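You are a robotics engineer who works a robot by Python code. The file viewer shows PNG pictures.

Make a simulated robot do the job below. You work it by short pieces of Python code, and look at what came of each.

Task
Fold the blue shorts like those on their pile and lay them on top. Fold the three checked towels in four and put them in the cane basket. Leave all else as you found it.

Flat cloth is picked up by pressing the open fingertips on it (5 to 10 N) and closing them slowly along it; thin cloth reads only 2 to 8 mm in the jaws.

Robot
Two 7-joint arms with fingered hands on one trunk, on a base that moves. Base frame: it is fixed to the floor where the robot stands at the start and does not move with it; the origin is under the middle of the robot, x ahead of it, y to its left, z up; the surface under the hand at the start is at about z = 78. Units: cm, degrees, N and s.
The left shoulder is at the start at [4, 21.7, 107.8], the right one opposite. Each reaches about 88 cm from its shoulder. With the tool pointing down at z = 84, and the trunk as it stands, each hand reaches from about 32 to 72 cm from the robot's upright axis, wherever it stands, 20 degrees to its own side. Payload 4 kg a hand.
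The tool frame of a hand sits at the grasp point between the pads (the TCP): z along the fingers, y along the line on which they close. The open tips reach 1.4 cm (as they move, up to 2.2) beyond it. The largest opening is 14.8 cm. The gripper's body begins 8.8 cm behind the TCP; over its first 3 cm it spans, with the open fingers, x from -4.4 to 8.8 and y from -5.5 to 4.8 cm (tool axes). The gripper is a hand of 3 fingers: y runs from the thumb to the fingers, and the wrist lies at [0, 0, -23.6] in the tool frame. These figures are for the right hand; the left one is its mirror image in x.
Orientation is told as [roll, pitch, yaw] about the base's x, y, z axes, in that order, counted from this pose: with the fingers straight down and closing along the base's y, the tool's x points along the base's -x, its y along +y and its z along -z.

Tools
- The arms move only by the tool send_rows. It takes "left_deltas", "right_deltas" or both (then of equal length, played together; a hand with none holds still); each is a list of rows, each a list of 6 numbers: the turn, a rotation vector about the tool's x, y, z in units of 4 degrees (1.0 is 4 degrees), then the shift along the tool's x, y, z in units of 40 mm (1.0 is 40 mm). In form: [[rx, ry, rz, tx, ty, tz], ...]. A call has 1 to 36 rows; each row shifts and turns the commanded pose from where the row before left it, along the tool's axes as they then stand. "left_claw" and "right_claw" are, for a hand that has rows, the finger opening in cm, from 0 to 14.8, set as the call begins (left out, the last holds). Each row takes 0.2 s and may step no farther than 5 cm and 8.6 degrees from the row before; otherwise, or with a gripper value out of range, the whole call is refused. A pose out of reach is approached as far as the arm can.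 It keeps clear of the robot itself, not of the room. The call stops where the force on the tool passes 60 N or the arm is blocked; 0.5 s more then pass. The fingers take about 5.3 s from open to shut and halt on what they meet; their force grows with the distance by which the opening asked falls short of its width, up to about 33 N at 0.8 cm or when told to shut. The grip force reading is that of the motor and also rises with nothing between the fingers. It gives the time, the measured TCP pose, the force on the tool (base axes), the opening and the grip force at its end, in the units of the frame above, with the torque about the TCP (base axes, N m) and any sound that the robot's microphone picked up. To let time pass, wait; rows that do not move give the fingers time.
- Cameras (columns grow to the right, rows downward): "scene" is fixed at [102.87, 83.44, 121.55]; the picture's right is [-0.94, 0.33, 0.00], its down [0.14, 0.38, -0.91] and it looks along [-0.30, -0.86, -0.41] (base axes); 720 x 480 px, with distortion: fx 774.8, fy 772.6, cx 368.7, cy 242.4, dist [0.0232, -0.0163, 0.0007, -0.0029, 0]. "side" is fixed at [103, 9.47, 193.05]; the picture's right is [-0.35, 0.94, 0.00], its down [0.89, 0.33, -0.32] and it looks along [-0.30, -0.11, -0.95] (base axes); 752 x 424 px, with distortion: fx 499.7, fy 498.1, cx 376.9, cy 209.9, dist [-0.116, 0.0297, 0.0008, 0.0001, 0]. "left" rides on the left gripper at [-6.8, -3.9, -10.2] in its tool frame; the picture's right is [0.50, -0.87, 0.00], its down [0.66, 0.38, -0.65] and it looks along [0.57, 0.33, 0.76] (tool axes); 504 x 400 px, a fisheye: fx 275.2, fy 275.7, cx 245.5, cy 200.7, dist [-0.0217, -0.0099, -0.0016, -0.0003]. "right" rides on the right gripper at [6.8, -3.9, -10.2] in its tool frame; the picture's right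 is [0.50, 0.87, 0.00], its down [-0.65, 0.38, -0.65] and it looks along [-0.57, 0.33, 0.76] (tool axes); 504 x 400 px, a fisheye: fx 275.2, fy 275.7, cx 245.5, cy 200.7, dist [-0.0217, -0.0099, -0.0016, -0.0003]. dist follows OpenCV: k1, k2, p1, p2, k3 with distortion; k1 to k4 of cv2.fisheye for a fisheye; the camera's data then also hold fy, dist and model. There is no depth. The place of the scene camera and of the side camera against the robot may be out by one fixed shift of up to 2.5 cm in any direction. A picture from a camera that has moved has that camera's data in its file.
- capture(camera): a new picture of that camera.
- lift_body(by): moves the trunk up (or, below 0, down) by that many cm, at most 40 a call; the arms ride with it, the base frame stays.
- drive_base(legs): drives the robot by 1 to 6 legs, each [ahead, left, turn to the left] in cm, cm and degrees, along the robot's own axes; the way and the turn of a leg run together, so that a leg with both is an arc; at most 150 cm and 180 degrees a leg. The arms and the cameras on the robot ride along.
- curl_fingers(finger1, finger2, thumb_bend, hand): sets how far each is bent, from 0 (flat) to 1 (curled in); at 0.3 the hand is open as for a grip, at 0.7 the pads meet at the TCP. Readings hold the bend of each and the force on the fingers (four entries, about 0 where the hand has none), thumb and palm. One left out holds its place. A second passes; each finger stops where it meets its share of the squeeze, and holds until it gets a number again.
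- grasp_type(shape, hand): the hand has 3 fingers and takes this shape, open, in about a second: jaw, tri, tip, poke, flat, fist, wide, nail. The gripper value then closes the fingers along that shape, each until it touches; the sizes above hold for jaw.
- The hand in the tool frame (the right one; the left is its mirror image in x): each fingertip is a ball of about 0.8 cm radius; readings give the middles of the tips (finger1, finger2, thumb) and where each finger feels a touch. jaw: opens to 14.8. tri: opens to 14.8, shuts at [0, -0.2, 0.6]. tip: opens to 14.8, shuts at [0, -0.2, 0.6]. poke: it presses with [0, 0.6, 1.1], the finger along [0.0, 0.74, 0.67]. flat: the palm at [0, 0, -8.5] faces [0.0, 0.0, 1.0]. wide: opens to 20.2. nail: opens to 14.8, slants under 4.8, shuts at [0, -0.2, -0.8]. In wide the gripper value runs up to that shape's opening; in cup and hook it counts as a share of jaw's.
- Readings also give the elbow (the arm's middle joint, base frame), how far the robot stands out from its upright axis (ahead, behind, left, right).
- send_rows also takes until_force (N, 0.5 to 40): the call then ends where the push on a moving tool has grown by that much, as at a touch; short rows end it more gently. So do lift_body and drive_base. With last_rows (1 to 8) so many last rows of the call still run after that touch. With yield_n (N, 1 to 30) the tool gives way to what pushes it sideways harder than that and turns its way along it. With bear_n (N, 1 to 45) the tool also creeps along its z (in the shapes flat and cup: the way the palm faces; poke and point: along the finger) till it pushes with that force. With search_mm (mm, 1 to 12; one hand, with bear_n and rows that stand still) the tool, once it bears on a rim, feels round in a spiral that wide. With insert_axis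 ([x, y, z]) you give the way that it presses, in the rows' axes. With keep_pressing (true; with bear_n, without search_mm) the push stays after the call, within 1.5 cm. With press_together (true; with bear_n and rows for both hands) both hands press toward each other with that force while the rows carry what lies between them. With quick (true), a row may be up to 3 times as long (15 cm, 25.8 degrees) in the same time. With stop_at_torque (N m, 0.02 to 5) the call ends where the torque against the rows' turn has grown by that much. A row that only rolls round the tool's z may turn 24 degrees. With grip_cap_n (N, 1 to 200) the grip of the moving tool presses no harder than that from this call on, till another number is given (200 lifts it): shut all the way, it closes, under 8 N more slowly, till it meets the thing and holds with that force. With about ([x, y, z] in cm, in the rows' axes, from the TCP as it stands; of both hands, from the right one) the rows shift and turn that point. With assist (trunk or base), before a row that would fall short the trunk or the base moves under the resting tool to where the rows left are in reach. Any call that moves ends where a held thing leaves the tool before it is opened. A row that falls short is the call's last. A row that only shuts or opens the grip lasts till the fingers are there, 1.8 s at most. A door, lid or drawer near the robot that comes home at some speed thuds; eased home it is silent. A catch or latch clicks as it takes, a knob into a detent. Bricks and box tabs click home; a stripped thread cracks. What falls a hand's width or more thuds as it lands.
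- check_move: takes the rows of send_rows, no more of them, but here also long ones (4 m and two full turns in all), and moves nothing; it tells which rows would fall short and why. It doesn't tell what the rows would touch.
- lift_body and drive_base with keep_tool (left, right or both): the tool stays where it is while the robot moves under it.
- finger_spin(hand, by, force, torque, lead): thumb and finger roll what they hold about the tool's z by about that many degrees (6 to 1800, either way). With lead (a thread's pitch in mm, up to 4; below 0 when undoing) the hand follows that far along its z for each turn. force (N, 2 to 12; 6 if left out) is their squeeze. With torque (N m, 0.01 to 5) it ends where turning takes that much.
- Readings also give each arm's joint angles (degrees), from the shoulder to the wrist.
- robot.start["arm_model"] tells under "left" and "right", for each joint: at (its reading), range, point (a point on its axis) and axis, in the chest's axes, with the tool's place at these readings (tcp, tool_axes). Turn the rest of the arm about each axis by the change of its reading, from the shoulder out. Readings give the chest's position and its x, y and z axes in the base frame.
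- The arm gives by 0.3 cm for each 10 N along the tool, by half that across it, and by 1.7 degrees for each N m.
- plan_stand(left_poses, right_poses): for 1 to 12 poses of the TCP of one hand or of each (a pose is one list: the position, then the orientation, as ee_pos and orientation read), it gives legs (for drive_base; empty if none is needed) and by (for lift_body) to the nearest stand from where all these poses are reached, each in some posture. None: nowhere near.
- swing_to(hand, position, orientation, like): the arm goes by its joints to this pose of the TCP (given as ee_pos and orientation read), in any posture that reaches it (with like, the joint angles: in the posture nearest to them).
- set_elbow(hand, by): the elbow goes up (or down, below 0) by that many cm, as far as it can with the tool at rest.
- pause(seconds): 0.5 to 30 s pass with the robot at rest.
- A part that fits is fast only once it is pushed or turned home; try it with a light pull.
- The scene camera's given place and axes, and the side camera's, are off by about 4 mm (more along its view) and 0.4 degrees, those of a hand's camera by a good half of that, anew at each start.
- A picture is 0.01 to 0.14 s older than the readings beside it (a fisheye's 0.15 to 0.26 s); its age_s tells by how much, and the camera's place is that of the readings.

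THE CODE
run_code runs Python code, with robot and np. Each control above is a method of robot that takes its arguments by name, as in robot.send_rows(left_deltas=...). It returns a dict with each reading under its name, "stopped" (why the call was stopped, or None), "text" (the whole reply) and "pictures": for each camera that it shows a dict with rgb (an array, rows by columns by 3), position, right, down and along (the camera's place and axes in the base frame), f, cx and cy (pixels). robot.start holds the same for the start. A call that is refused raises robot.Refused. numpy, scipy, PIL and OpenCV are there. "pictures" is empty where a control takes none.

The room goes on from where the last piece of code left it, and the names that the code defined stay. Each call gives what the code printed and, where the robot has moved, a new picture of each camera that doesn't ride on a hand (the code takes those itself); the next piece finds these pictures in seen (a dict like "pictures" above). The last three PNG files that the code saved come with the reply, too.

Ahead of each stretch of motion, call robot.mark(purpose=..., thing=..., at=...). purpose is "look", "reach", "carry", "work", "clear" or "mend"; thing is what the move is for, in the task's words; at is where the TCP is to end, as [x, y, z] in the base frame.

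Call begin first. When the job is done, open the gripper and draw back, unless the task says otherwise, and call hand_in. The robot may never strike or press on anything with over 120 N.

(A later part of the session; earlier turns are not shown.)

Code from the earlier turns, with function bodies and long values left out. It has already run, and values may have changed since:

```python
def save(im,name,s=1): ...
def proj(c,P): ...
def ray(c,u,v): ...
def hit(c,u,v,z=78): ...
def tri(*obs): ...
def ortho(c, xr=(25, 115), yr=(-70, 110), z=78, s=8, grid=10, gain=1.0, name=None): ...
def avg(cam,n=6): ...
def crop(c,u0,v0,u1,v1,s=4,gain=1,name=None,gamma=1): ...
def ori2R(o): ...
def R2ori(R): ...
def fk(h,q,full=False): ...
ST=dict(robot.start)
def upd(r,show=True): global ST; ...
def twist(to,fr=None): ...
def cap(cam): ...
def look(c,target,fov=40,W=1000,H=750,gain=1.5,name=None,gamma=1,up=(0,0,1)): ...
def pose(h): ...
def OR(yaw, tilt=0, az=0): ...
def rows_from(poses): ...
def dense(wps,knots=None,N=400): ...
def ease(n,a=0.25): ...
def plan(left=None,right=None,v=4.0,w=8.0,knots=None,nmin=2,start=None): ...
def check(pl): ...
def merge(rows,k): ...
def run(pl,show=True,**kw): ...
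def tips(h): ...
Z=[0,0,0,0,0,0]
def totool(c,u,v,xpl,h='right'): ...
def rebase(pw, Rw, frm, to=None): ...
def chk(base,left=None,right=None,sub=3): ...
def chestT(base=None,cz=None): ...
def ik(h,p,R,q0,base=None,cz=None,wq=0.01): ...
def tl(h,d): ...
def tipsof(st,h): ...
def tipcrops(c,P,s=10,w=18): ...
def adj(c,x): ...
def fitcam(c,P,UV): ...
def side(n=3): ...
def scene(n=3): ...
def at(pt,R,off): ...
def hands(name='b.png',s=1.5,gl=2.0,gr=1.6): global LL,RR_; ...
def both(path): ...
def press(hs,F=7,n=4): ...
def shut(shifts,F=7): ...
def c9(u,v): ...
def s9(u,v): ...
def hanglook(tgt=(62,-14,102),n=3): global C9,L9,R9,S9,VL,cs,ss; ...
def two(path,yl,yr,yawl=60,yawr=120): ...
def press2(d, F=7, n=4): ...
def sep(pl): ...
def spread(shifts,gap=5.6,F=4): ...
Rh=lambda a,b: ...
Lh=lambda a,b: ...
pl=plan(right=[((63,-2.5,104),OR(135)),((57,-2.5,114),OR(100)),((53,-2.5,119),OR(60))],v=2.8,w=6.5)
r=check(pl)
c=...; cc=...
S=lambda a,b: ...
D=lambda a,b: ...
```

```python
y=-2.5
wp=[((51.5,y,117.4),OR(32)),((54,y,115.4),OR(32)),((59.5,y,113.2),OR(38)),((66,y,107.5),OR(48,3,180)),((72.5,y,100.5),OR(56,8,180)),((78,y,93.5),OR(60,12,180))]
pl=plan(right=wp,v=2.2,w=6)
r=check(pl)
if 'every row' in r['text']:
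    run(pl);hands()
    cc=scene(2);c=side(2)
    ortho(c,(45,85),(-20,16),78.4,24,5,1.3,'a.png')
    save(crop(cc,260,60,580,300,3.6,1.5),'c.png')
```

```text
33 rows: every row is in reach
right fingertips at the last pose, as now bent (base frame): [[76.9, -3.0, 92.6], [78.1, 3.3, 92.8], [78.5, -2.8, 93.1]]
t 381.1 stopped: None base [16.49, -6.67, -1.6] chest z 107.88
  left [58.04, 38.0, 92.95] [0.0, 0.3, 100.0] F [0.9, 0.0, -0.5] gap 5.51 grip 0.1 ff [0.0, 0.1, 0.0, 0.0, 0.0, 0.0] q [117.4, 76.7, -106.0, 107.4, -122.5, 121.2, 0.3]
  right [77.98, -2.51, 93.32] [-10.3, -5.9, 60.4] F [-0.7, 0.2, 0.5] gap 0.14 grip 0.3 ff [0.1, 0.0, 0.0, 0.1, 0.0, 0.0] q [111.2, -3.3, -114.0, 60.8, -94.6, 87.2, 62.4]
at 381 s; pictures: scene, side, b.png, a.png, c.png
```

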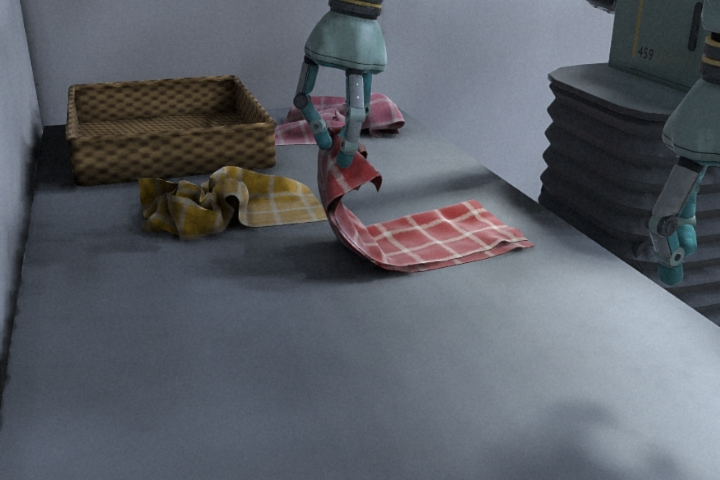

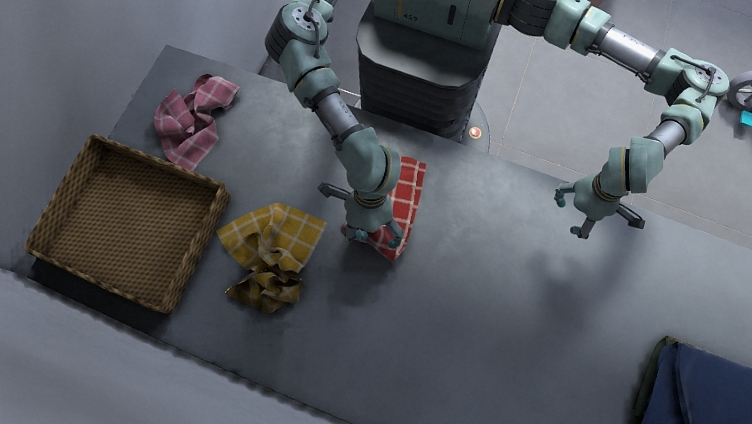

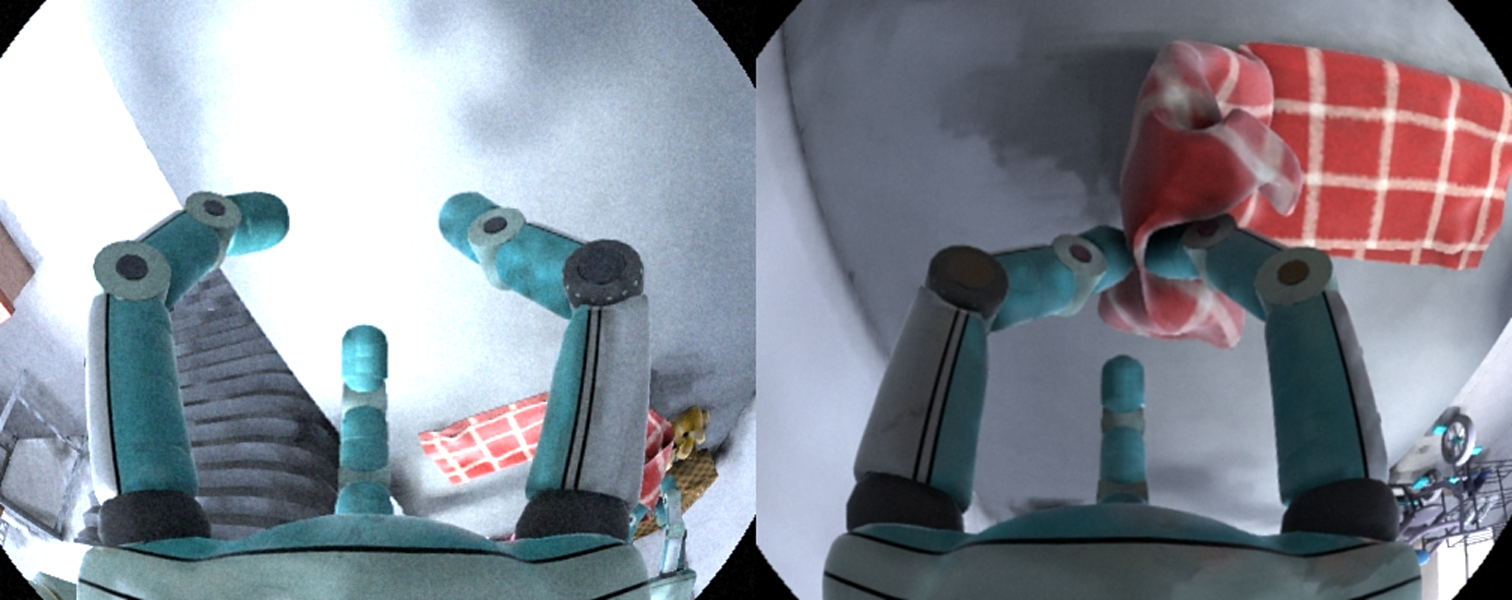

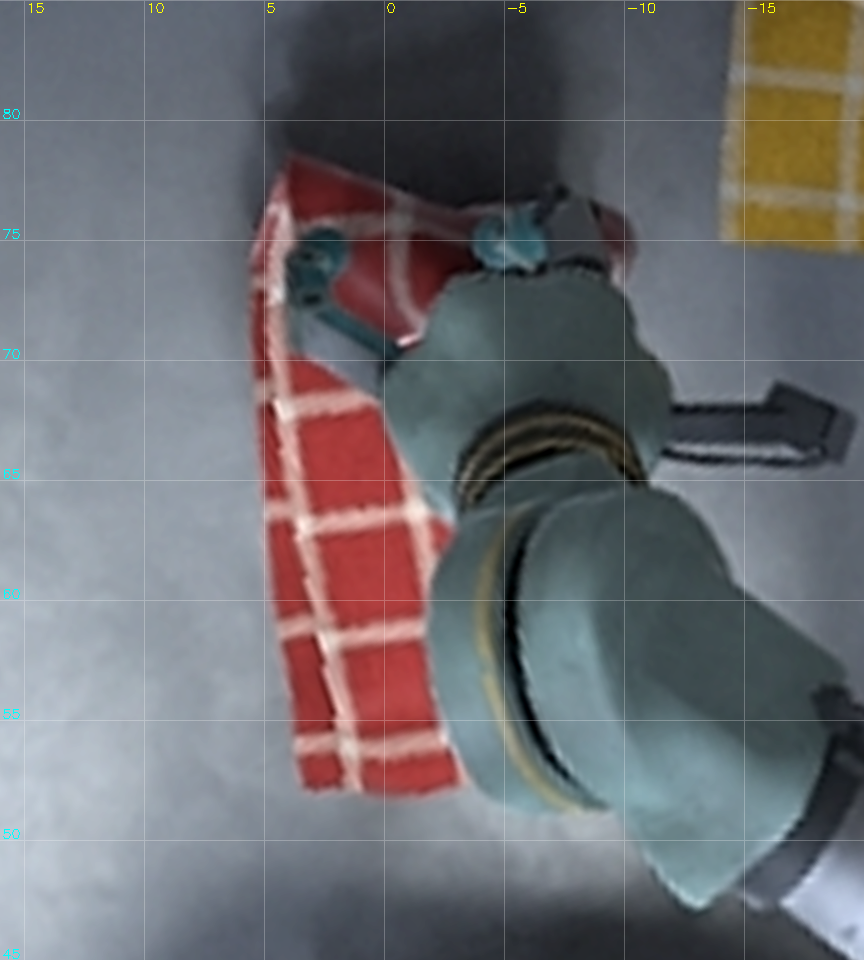

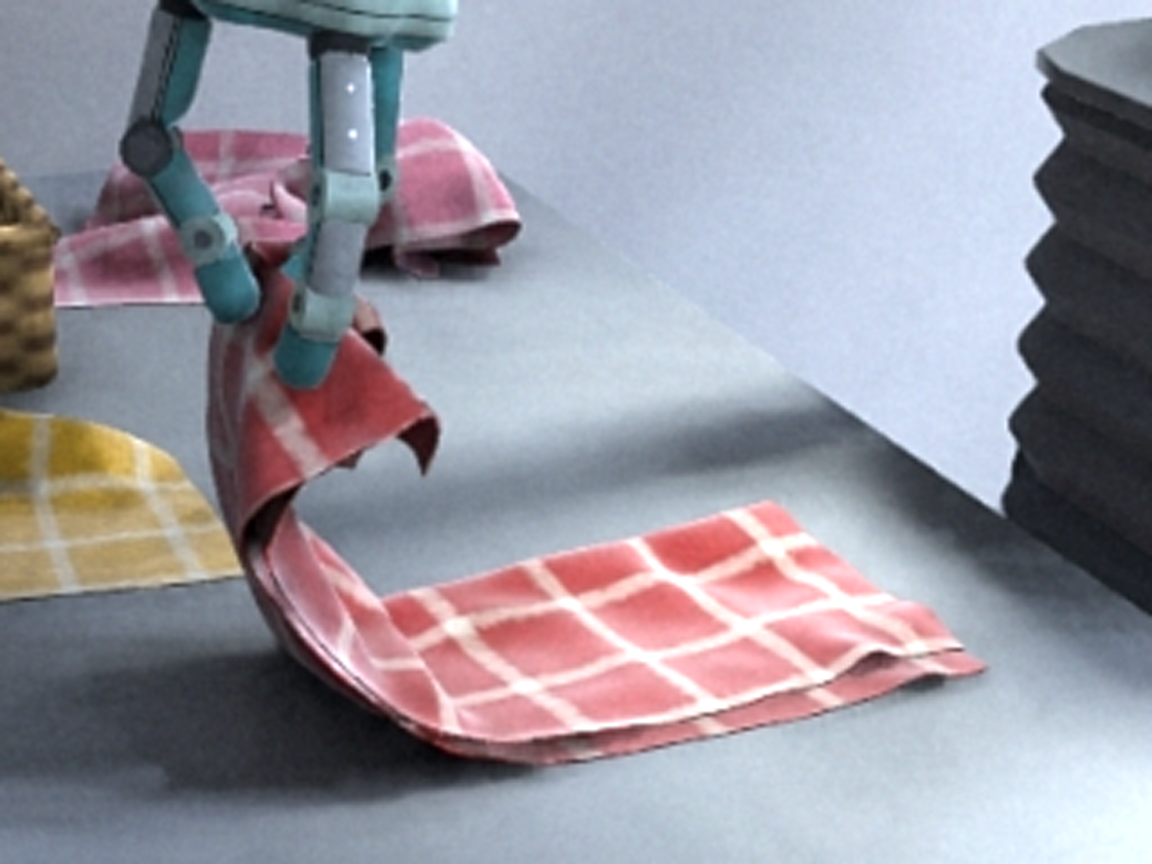

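```python
S=lambda a,b:(cc,260+a/3.6,60+b/3.6)
Pf=hit(*S(765,502),78.8);Po=hit(*S(987,668),78.2);Po2=hit(*S(962,648),78.6);Pm=hit(*S(385,598),78.8);Pq=hit(*S(560,765),78.2)
print(Pf,Po,Po2,Pm,Pq)
print(hit(RR_,(1245-756)/1.5,42/1.5,78.8),hit(RR_,(1470-756)/1.5,270/1.5,78.2),hit(RR_,(1455-756)/1.5,80/1.5,78.8))
ortho(RR_,(45,85),(-20,16),78.5,24,5,1.6,'a.png')
```

```text
[ 52.9  -12.95  78.8 ] [52.15  3.57 78.2 ] [52.59  2.47 78.6 ] [71.12 -8.53 78.8 ] [69.91  5.77 78.2 ]
[74.2  -8.93 78.8 ] [52.83  3.53 78.2 ] [ 60.35 -10.23  78.8 ]
at 381 s; pictures: a.png
```

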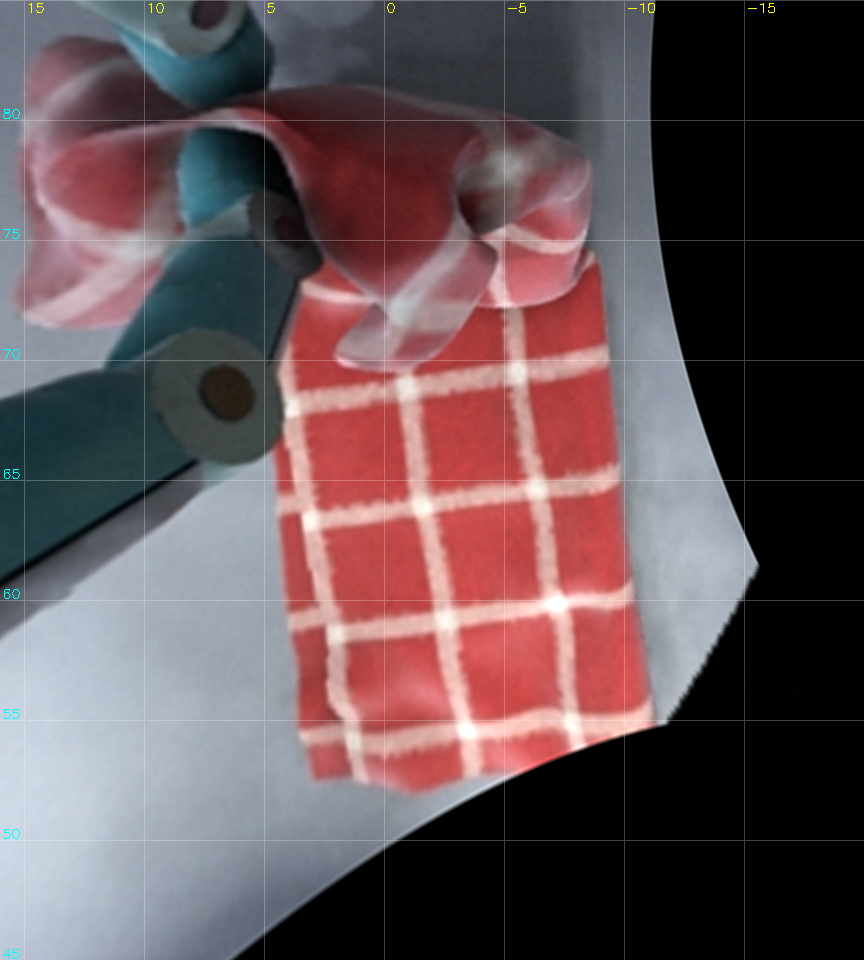

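```python
robot.mark(purpose='work',thing='red checked towel (second fold)',at=[59.8,-2.75,80])
wp=[((72,-1.4,92.5),OR(63,8,180)),((66,-2.0,88.6),OR(66,3,180)),((61.3,-2.55,84.8),OR(67)),((59.6,-2.75,83.5),OR(67))]
pl=plan(right=wp,v=1.8,w=6)
r=check(pl)
if 'every row' in r['text']:
    run(pl);hands()
    cc=scene(2);c=side(2)
    ortho(c,(45,85),(-20,16),78.4,24,5,1.3,'a.png')
    save(crop(cc,320,130,580,300,4.5,1.5),'c.png')
```

```text
16 rows: every row is in reach
right fingertips at the last pose, as now bent (base frame): [[58.4, -3.3, 83.0], [58.9, 3.0, 82.9], [60.0, -3.0, 83.2]]
t 384.8 stopped: None base [16.49, -6.67, -1.6] chest z 107.88
  left [58.04, 38.01, 92.95] [0.0, 0.3, 100.0] F [0.8, -0.1, -0.5] gap 5.51 grip 0.2 ff [0.0, 0.0, 0.0, 0.0, 0.1, 0.0] q [117.3, 76.7, -106.0, 107.3, -122.5, 121.2, 0.2]
  right [59.62, -2.72, 83.56] [0.2, -0.1, 67.3] F [-0.2, 0.8, 0.0] gap 0.14 grip 0.0 ff [0.0, 0.0, 0.0, 0.0, 0.0, 0.0] q [106.8, 4.2, -112.1, 100.5, -98.6, 79.2, 89.1]
at 385 s; pictures: scene, side, b.png, a.png, c.png
```

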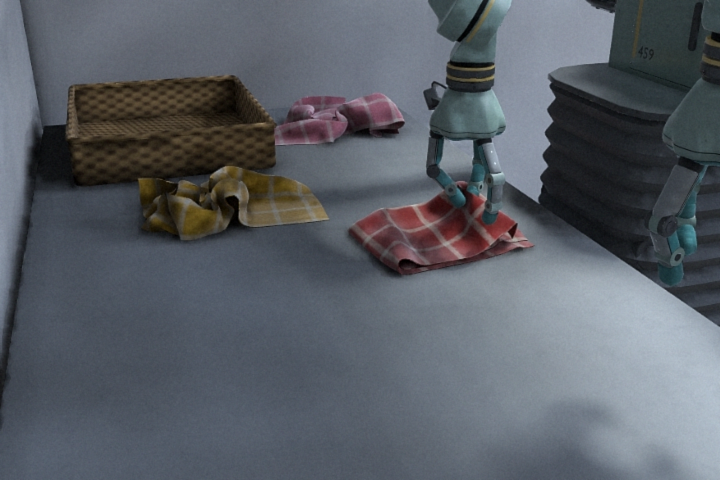

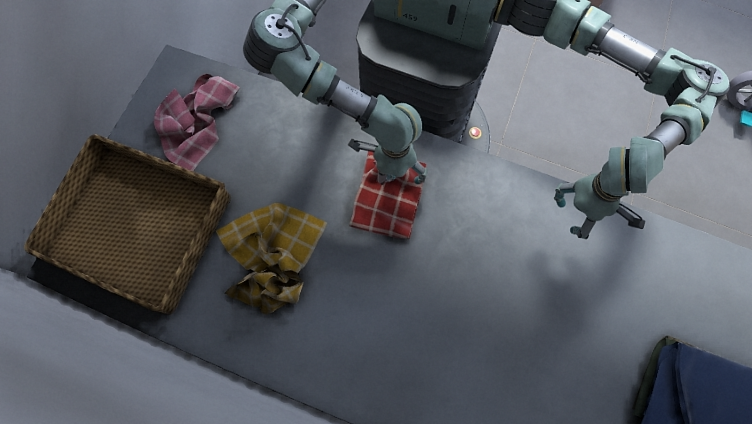

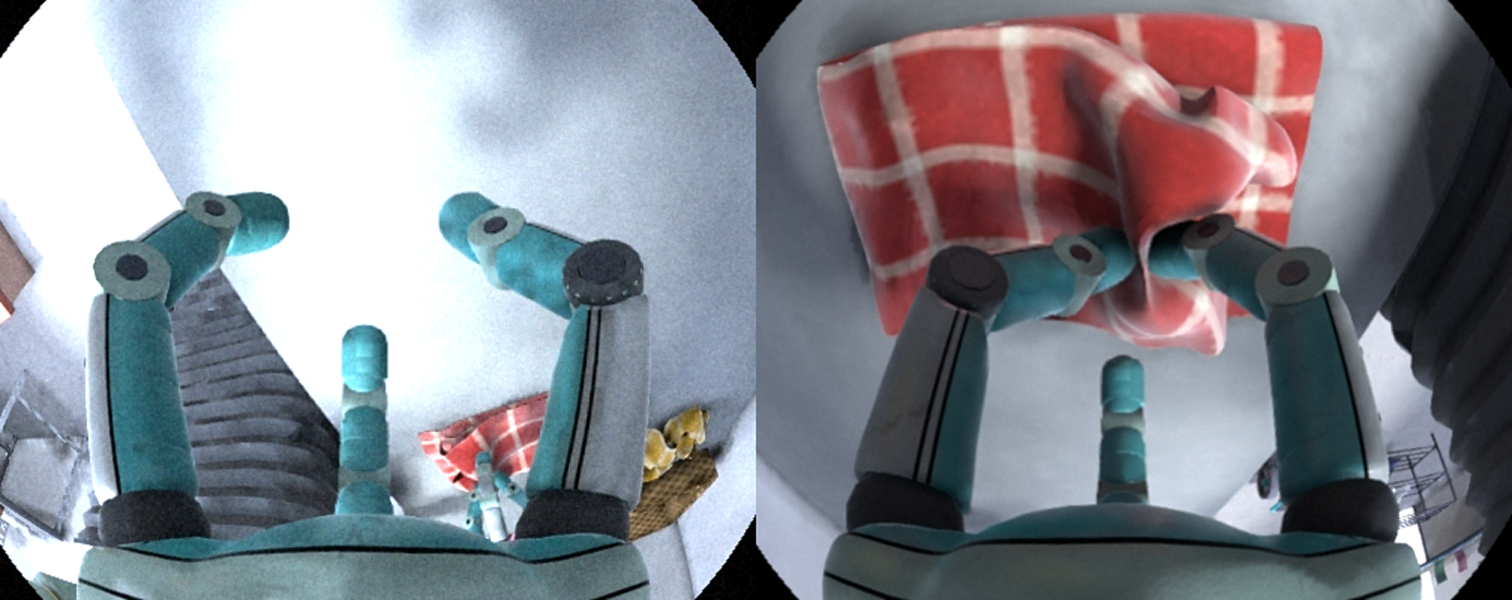

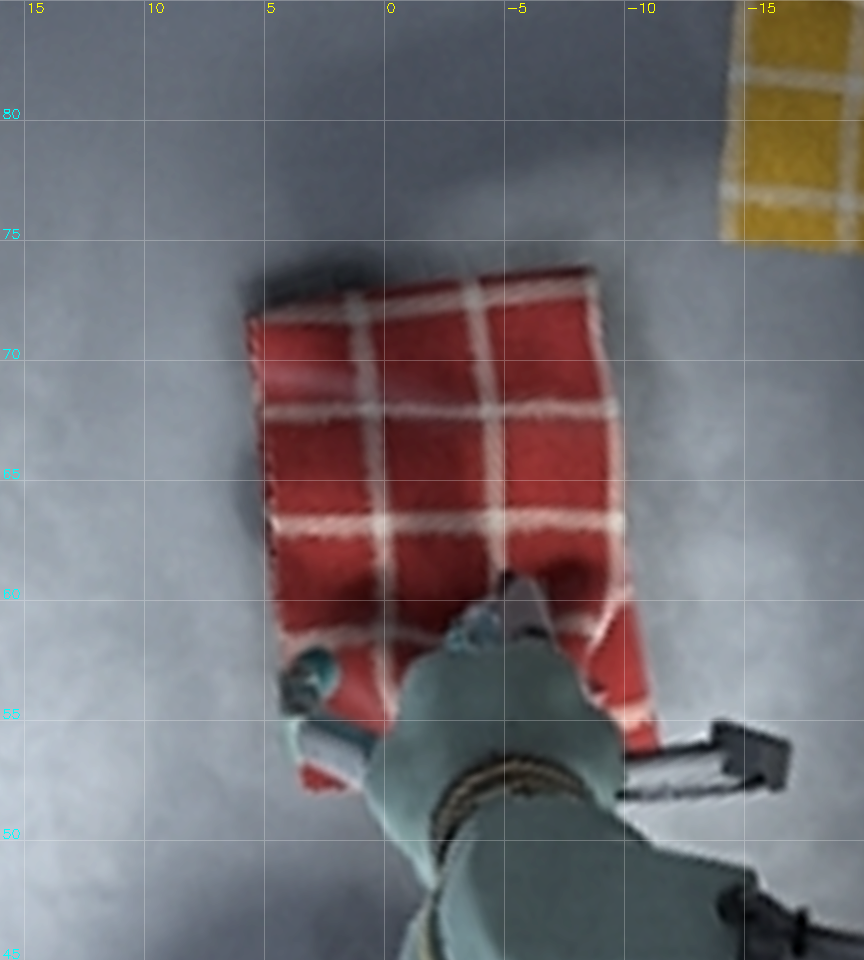

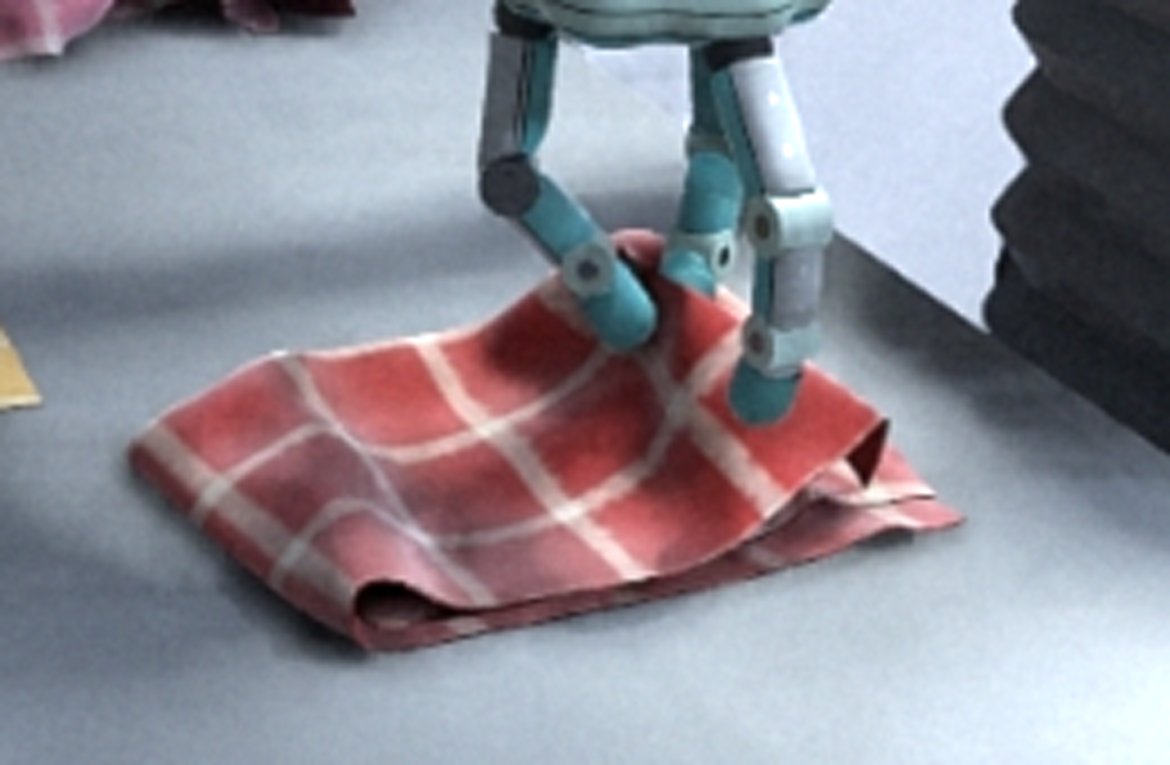

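```python
pl=plan(right=[((59.0,-2.9,82.1),OR(67,35,7))],v=1.8,w=6)
r=check(pl)
if 'every row' in r['text']:
    run(pl)
    cc=scene(2);save(crop(cc,320,130,580,300,4.5,1.5),'a.png')
    upd(robot.curl_fingers(finger1=0.54,thumb_bend=0.54,hand='right'));hands()
    cc=scene(2);save(crop(cc,320,130,580,300,4.5,1.5),'c.png')
```

```text
7 rows: every row is in reach
right fingertips at the last pose, as now bent (base frame): [[57.7, -3.5, 82.4], [57.9, 2.8, 81.6], [59.2, -3.2, 81.6]]
t 386.7 stopped: None base [16.49, -6.67, -1.6] chest z 107.88
  left [58.03, 38.0, 92.96] [0.0, 0.3, 100.0] F [0.9, 0.3, -0.7] gap 5.51 grip 0.1 ff [0.0, 0.0, 0.1, 0.0, 0.1, 0.0] q [117.4, 76.7, -106.0, 107.4, -122.5, 121.2, 0.3]
  right [59.03, -2.91, 82.05] [31.2, 16.8, 71.6] F [-0.6, 0.5, -0.3] gap 0.14 grip 0.0 ff [0.0, 0.1, 0.0, 0.1, 0.1, 0.1] q [96.7, -5.4, -117.9, 62.0, -78.3, 110.9, 42.5]
t 387.7 stopped: None base [16.49, -6.67, -1.6] chest z 107.88
  left [58.04, 38.01, 92.95] [0.0, 0.3, 100.0] F [0.8, 0.3, -0.5] gap 5.51 grip 0.0 ff [0.0, 0.1, 0.0, 0.0, 0.1, 0.0] q [117.4, 76.7, -106.0, 107.4, -122.5, 121.2, 0.3]
  right [59.04, -2.9, 82.04] [31.1, 16.9, 71.6] F [-0.4, 1.0, -0.7] gap 4.93 grip 0.1 ff [0.0, 0.1, 0.0, 0.0, 0.0, 0.0] q [96.7, -5.4, -117.9, 62.0, -78.4, 110.9, 42.6]
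at 388 s; pictures: scene, side, a.png, b.png, c.png
```

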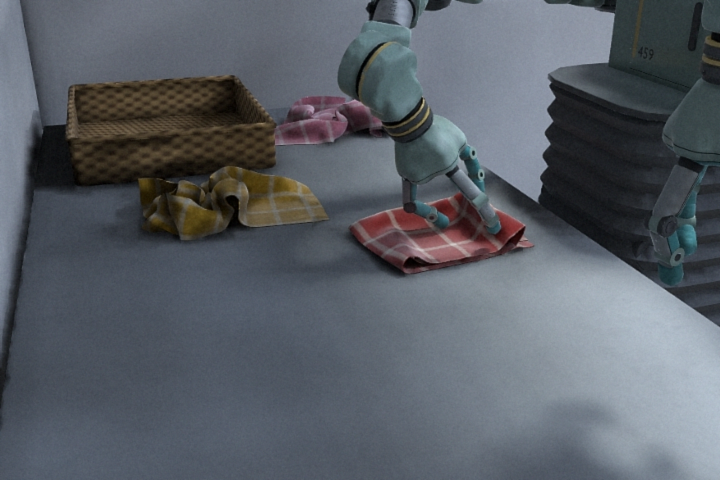

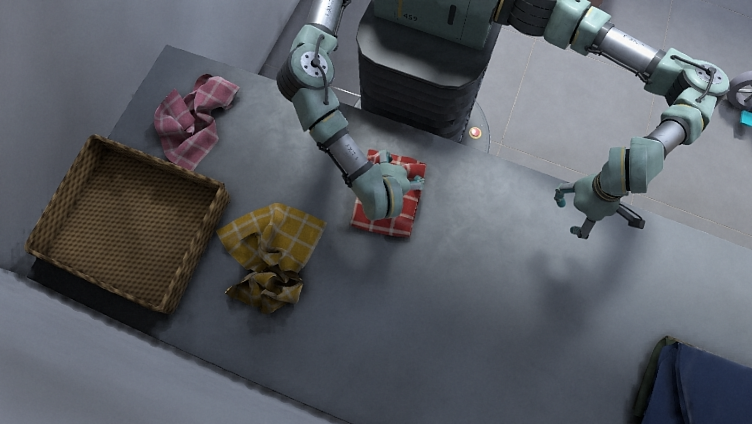

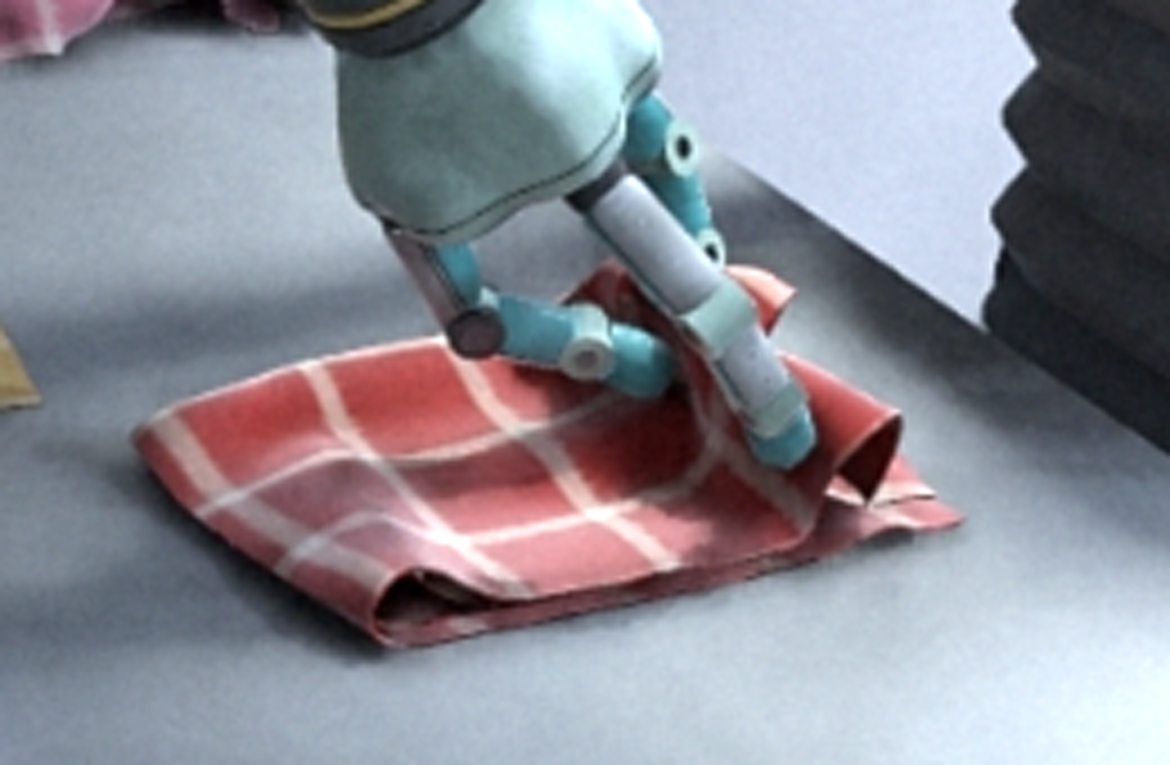

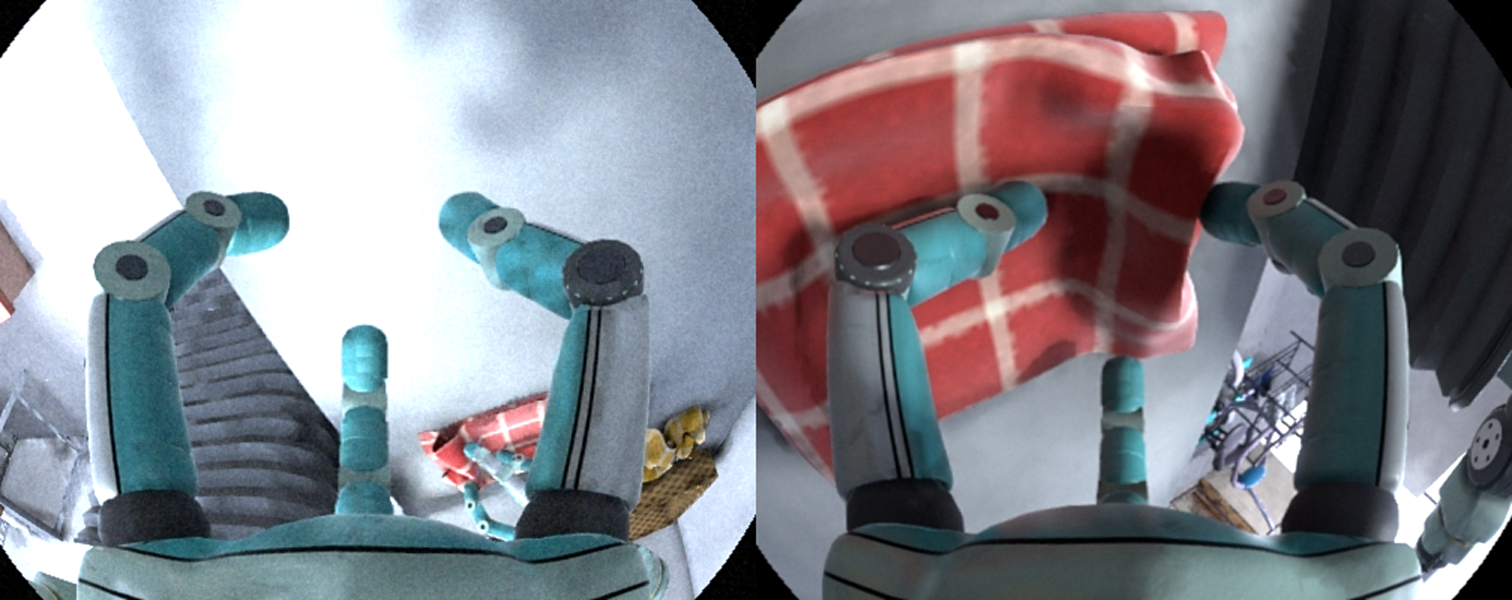

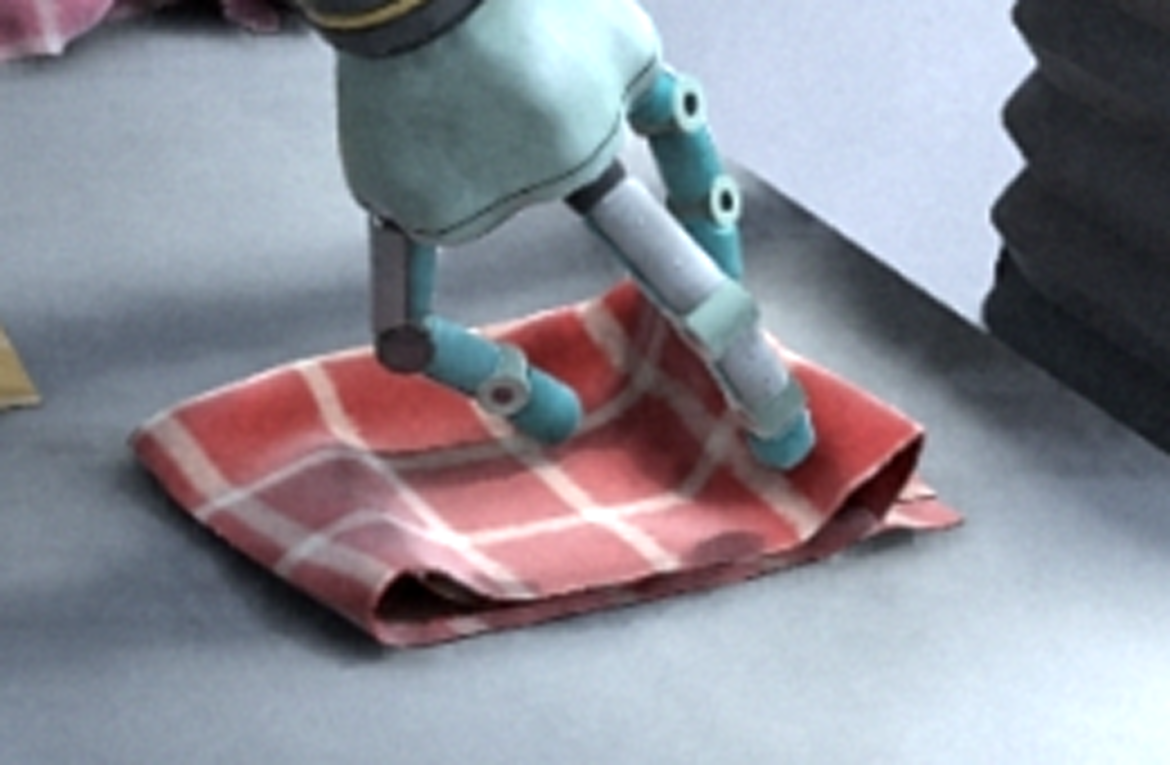

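```python
robot.mark(purpose='reach',thing='folded red towel',at=[67.05,-0.25,80])
pl=plan(right=[((61.5,-2.2,85),OR(67,22,0)),((66,-0.7,85),OR(67,8,300)),((67.05,-0.35,83),OR(67,7,277))],v=2.5,w=7)
r=check(pl)
if 'every row' in r['text']:
    run(pl,right_claw=6.6);hands()
    print(tips('right'))
    ortho(RR_,(50,78),(-14,10),78.9,34,2,1.6,'a.png')
    cc=scene(2);save(crop(cc,320,130,580,300,4.5,1.5),'c.png')
```

```text
7 rows: every row is in reach
right fingertips at the last pose, as now bent (base frame): [[64.0, -2.5, 82.2], [66.3, 5.4, 83.2], [70.4, -1.8, 82.2]]
t 389.6 stopped: None base [16.49, -6.67, -1.6] chest z 107.88
  left [58.06, 38.01, 92.94] [0.0, 0.3, 100.0] F [1.0, -0.1, -0.6] gap 5.51 grip 0.2 ff [0.0, 0.0, 0.0, 0.0, 0.0, 0.0] q [117.4, 76.7, -106.0, 107.3, -122.5, 121.2, 0.2]
  right [67.0, -0.33, 83.01] [3.5, -6.2, 66.6] F [-0.9, 0.4, 0.9] gap 6.71 grip 0.0 ff [0.0, 0.1, 0.1, 0.0, 0.0, 0.0] q [102.2, 3.1, -111.2, 82.7, -93.3, 76.7, 73.9]
[[63.84 -2.65 82.14]
 [66.55  3.82 82.91]
 [70.73 -1.89 82.29]]
at 390 s; pictures: scene, side, b.png, a.png, c.png
```

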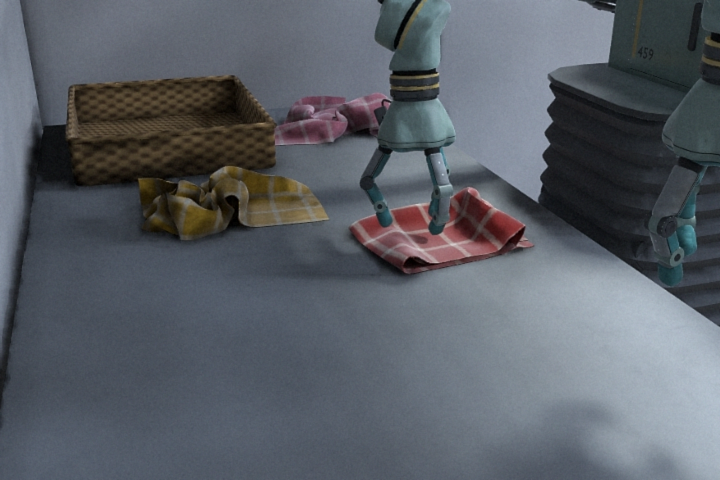

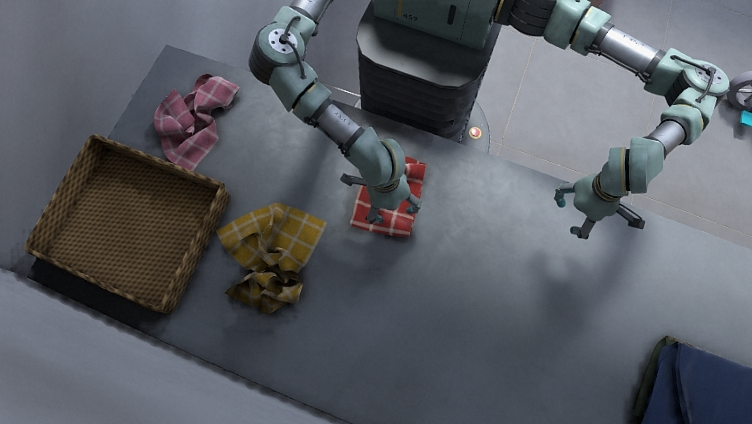

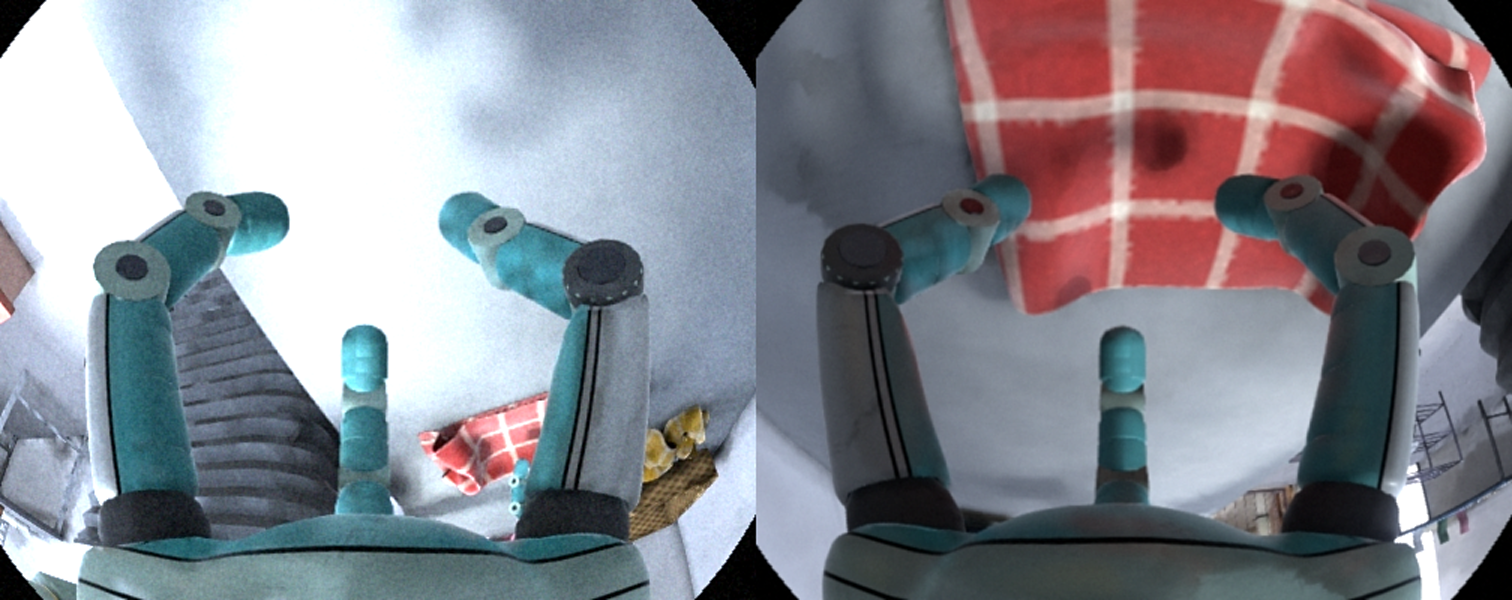

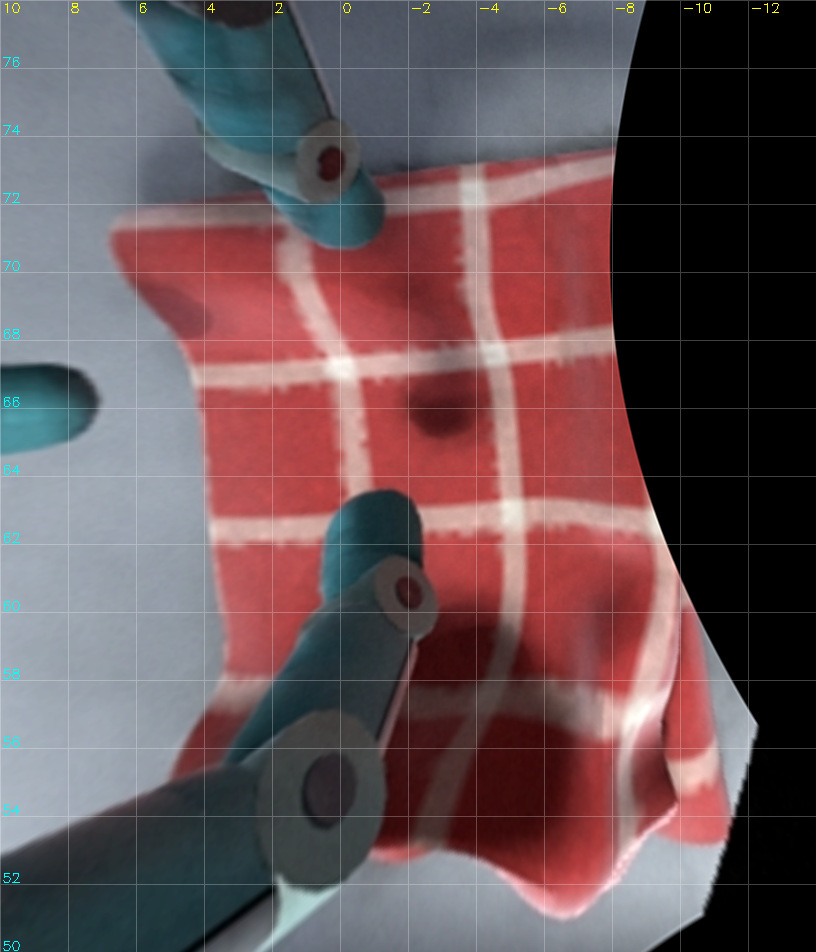

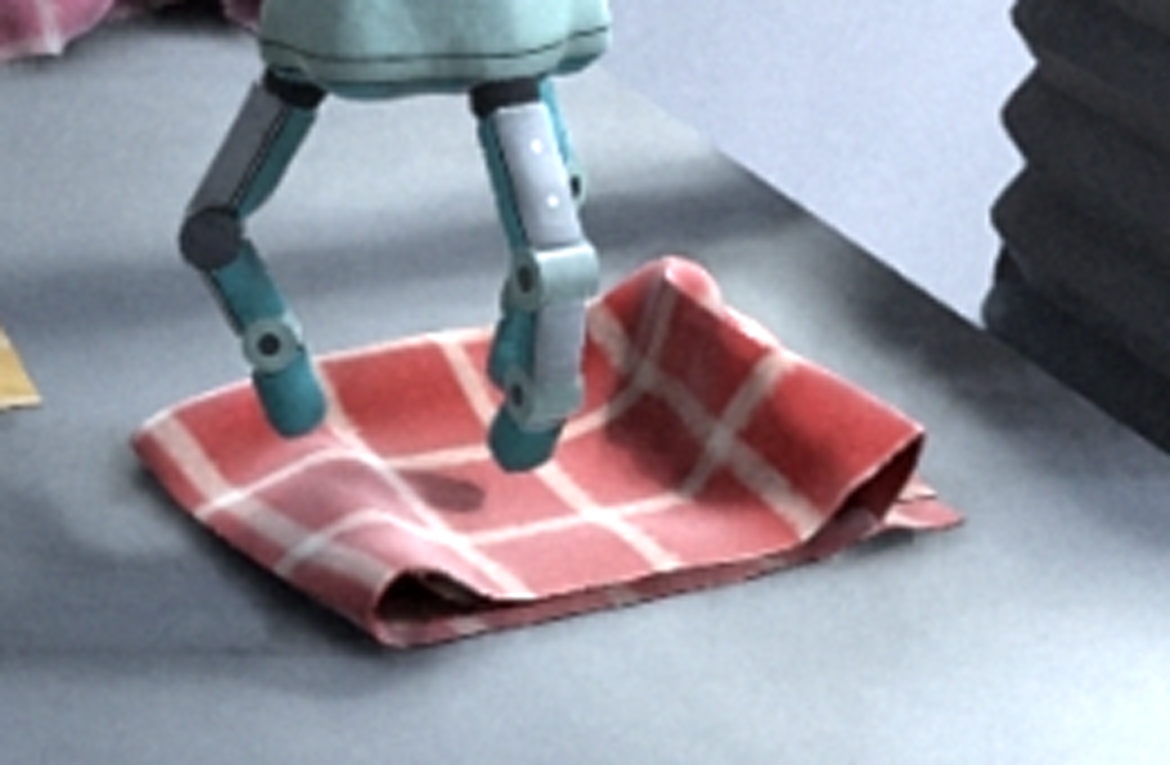

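```python
c=side(6);cc=scene(6)
save(np.hstack([ortho(c,(70,114),(-82,-32),78.8,16,5,1.7),ortho(c,(70,114),(-82,-32),86.4,16,5,1.7)]),'a.png')
save(crop(cc,50,60,290,200,5,1.9),'c.png')
```

```text
at 390 s; pictures: a.png, c.png
```

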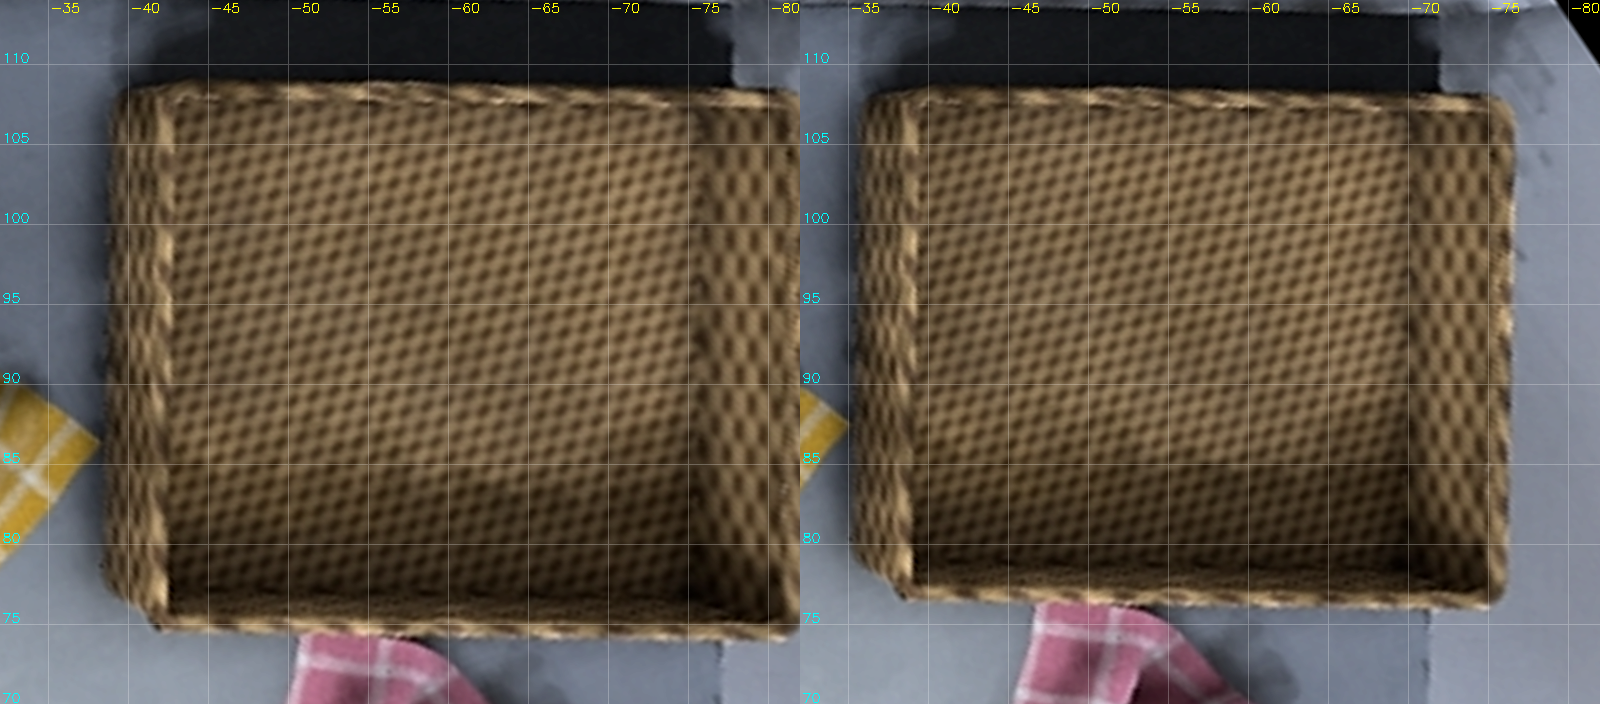

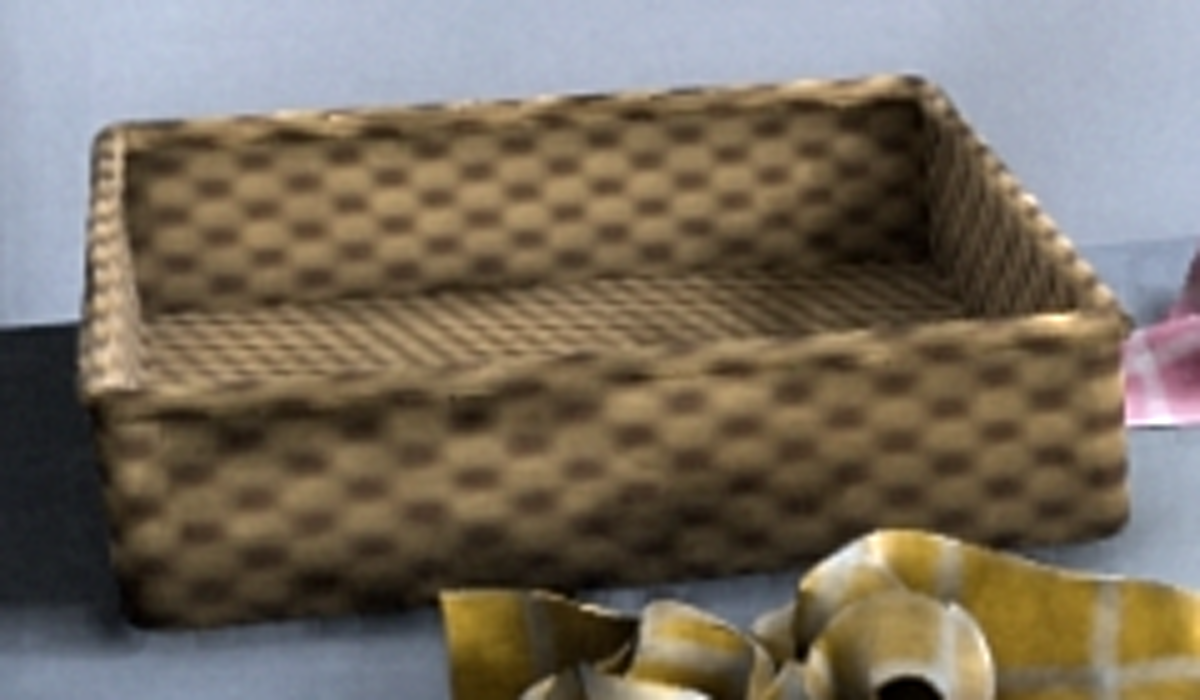

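```python
upd(robot.send_rows(right_deltas=[tl('right',(0,0,-0.9))]*3+[Z]*4,bear_n=11,keep_pressing=True))
if ST['right_wrist_force'][2]<8: upd(robot.send_rows(right_deltas=[Z]*3,bear_n=11,keep_pressing=True))
print(tips('right'))
r=upd(robot.curl_fingers(finger1=0.76,thumb_bend=0.76,finger2=0.45,hand='right'));print(ST['right_bend'],ST['right_fingertips'])
cc=scene(2);save(crop(cc,320,130,580,300,4.5,1.5),'a.png')
robot.mark(purpose='carry',thing='folded red towel',at=[86,-65.5,80.5])
pl=plan(right=[((66.8,-0.3,83.5),OR(67,3,277)),((65,-0.5,90),OR(67))],v=2.0)
run(pl);hands()
cc=scene(2);save(crop(cc,320,80,580,280,4.5,1.5),'c.png')
```

```text
t 391.2 stopped: None base [16.49, -6.67, -1.6] chest z 107.88
  left [58.0, 37.99, 92.96] [0.0, 0.3, 100.0] F [0.7, 1.0, -0.8] gap 5.51 grip 0.0 ff [0.0, 0.1, 0.0, 0.0, 0.0, 0.0] q [117.2, 76.6, -106.1, 107.1, -122.4, 121.0, 0.2]
  right [67.04, -0.29, 79.92] [3.1, -5.7, 66.6] F [-2.2, -1.4, 14.1] gap 6.55 grip 0.0 ff [0.1, 0.0, 0.0, 0.0, 0.0, 0.0] q [99.1, 2.1, -112.8, 81.3, -95.1, 74.7, 74.9]
[[63.82 -2.62 79.09]
 [66.59  3.86 79.77]
 [70.74 -1.83 79.06]]
t 392.6 stopped: None base [16.49, -6.67, -1.6] chest z 107.88
  left [58.01, 38.0, 92.97] [-0.1, 0.3, 100.0] F [1.1, 0.6, -0.8] gap 5.51 grip 0.1 ff [0.0, 0.0, 0.0, 0.0, 0.0, 0.0] q [117.3, 76.7, -106.0, 107.2, -122.5, 121.1, 0.2]
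  right [67.02, -0.28, 79.68] [3.5, -6.0, 66.6] F [-0.7, -1.6, 9.5] gap 0.38 grip 0.0 ff [0.1, 0.0, 0.1, 0.0, 0.0, 0.1] q [98.7, 2.3, -112.7, 81.4, -95.1, 74.4, 74.9]
[0.66, 0.45, 0.7] [[1.21, 1.04, 0.44], [-4.69, 2.68, 0.62], [-0.07, -0.47, 0.34]]
t 394.6 stopped: None base [16.49, -6.67, -1.6] chest z 107.88
  left [58.05, 38.0, 92.96] [0.0, 0.3, 100.0] F [0.4, 0.7, -0.6] gap 5.51 grip 0.0 ff [0.1, 0.0, 0.1, 0.0, 0.0, 0.0] q [117.4, 76.7, -106.0, 107.3, -122.5, 121.2, 0.3]
  right [64.92, -0.47, 89.7] [0.2, -0.2, 67.1] F [-0.1, 0.4, -1.3] gap 0.32 grip 0.1 ff [0.1, 0.0, 0.1, 0.0, 0.0, 0.0] q [111.5, 0.0, -110.7, 84.0, -90.7, 86.6, 72.7]
at 395 s; pictures: scene, side, a.png, b.png, c.png
```

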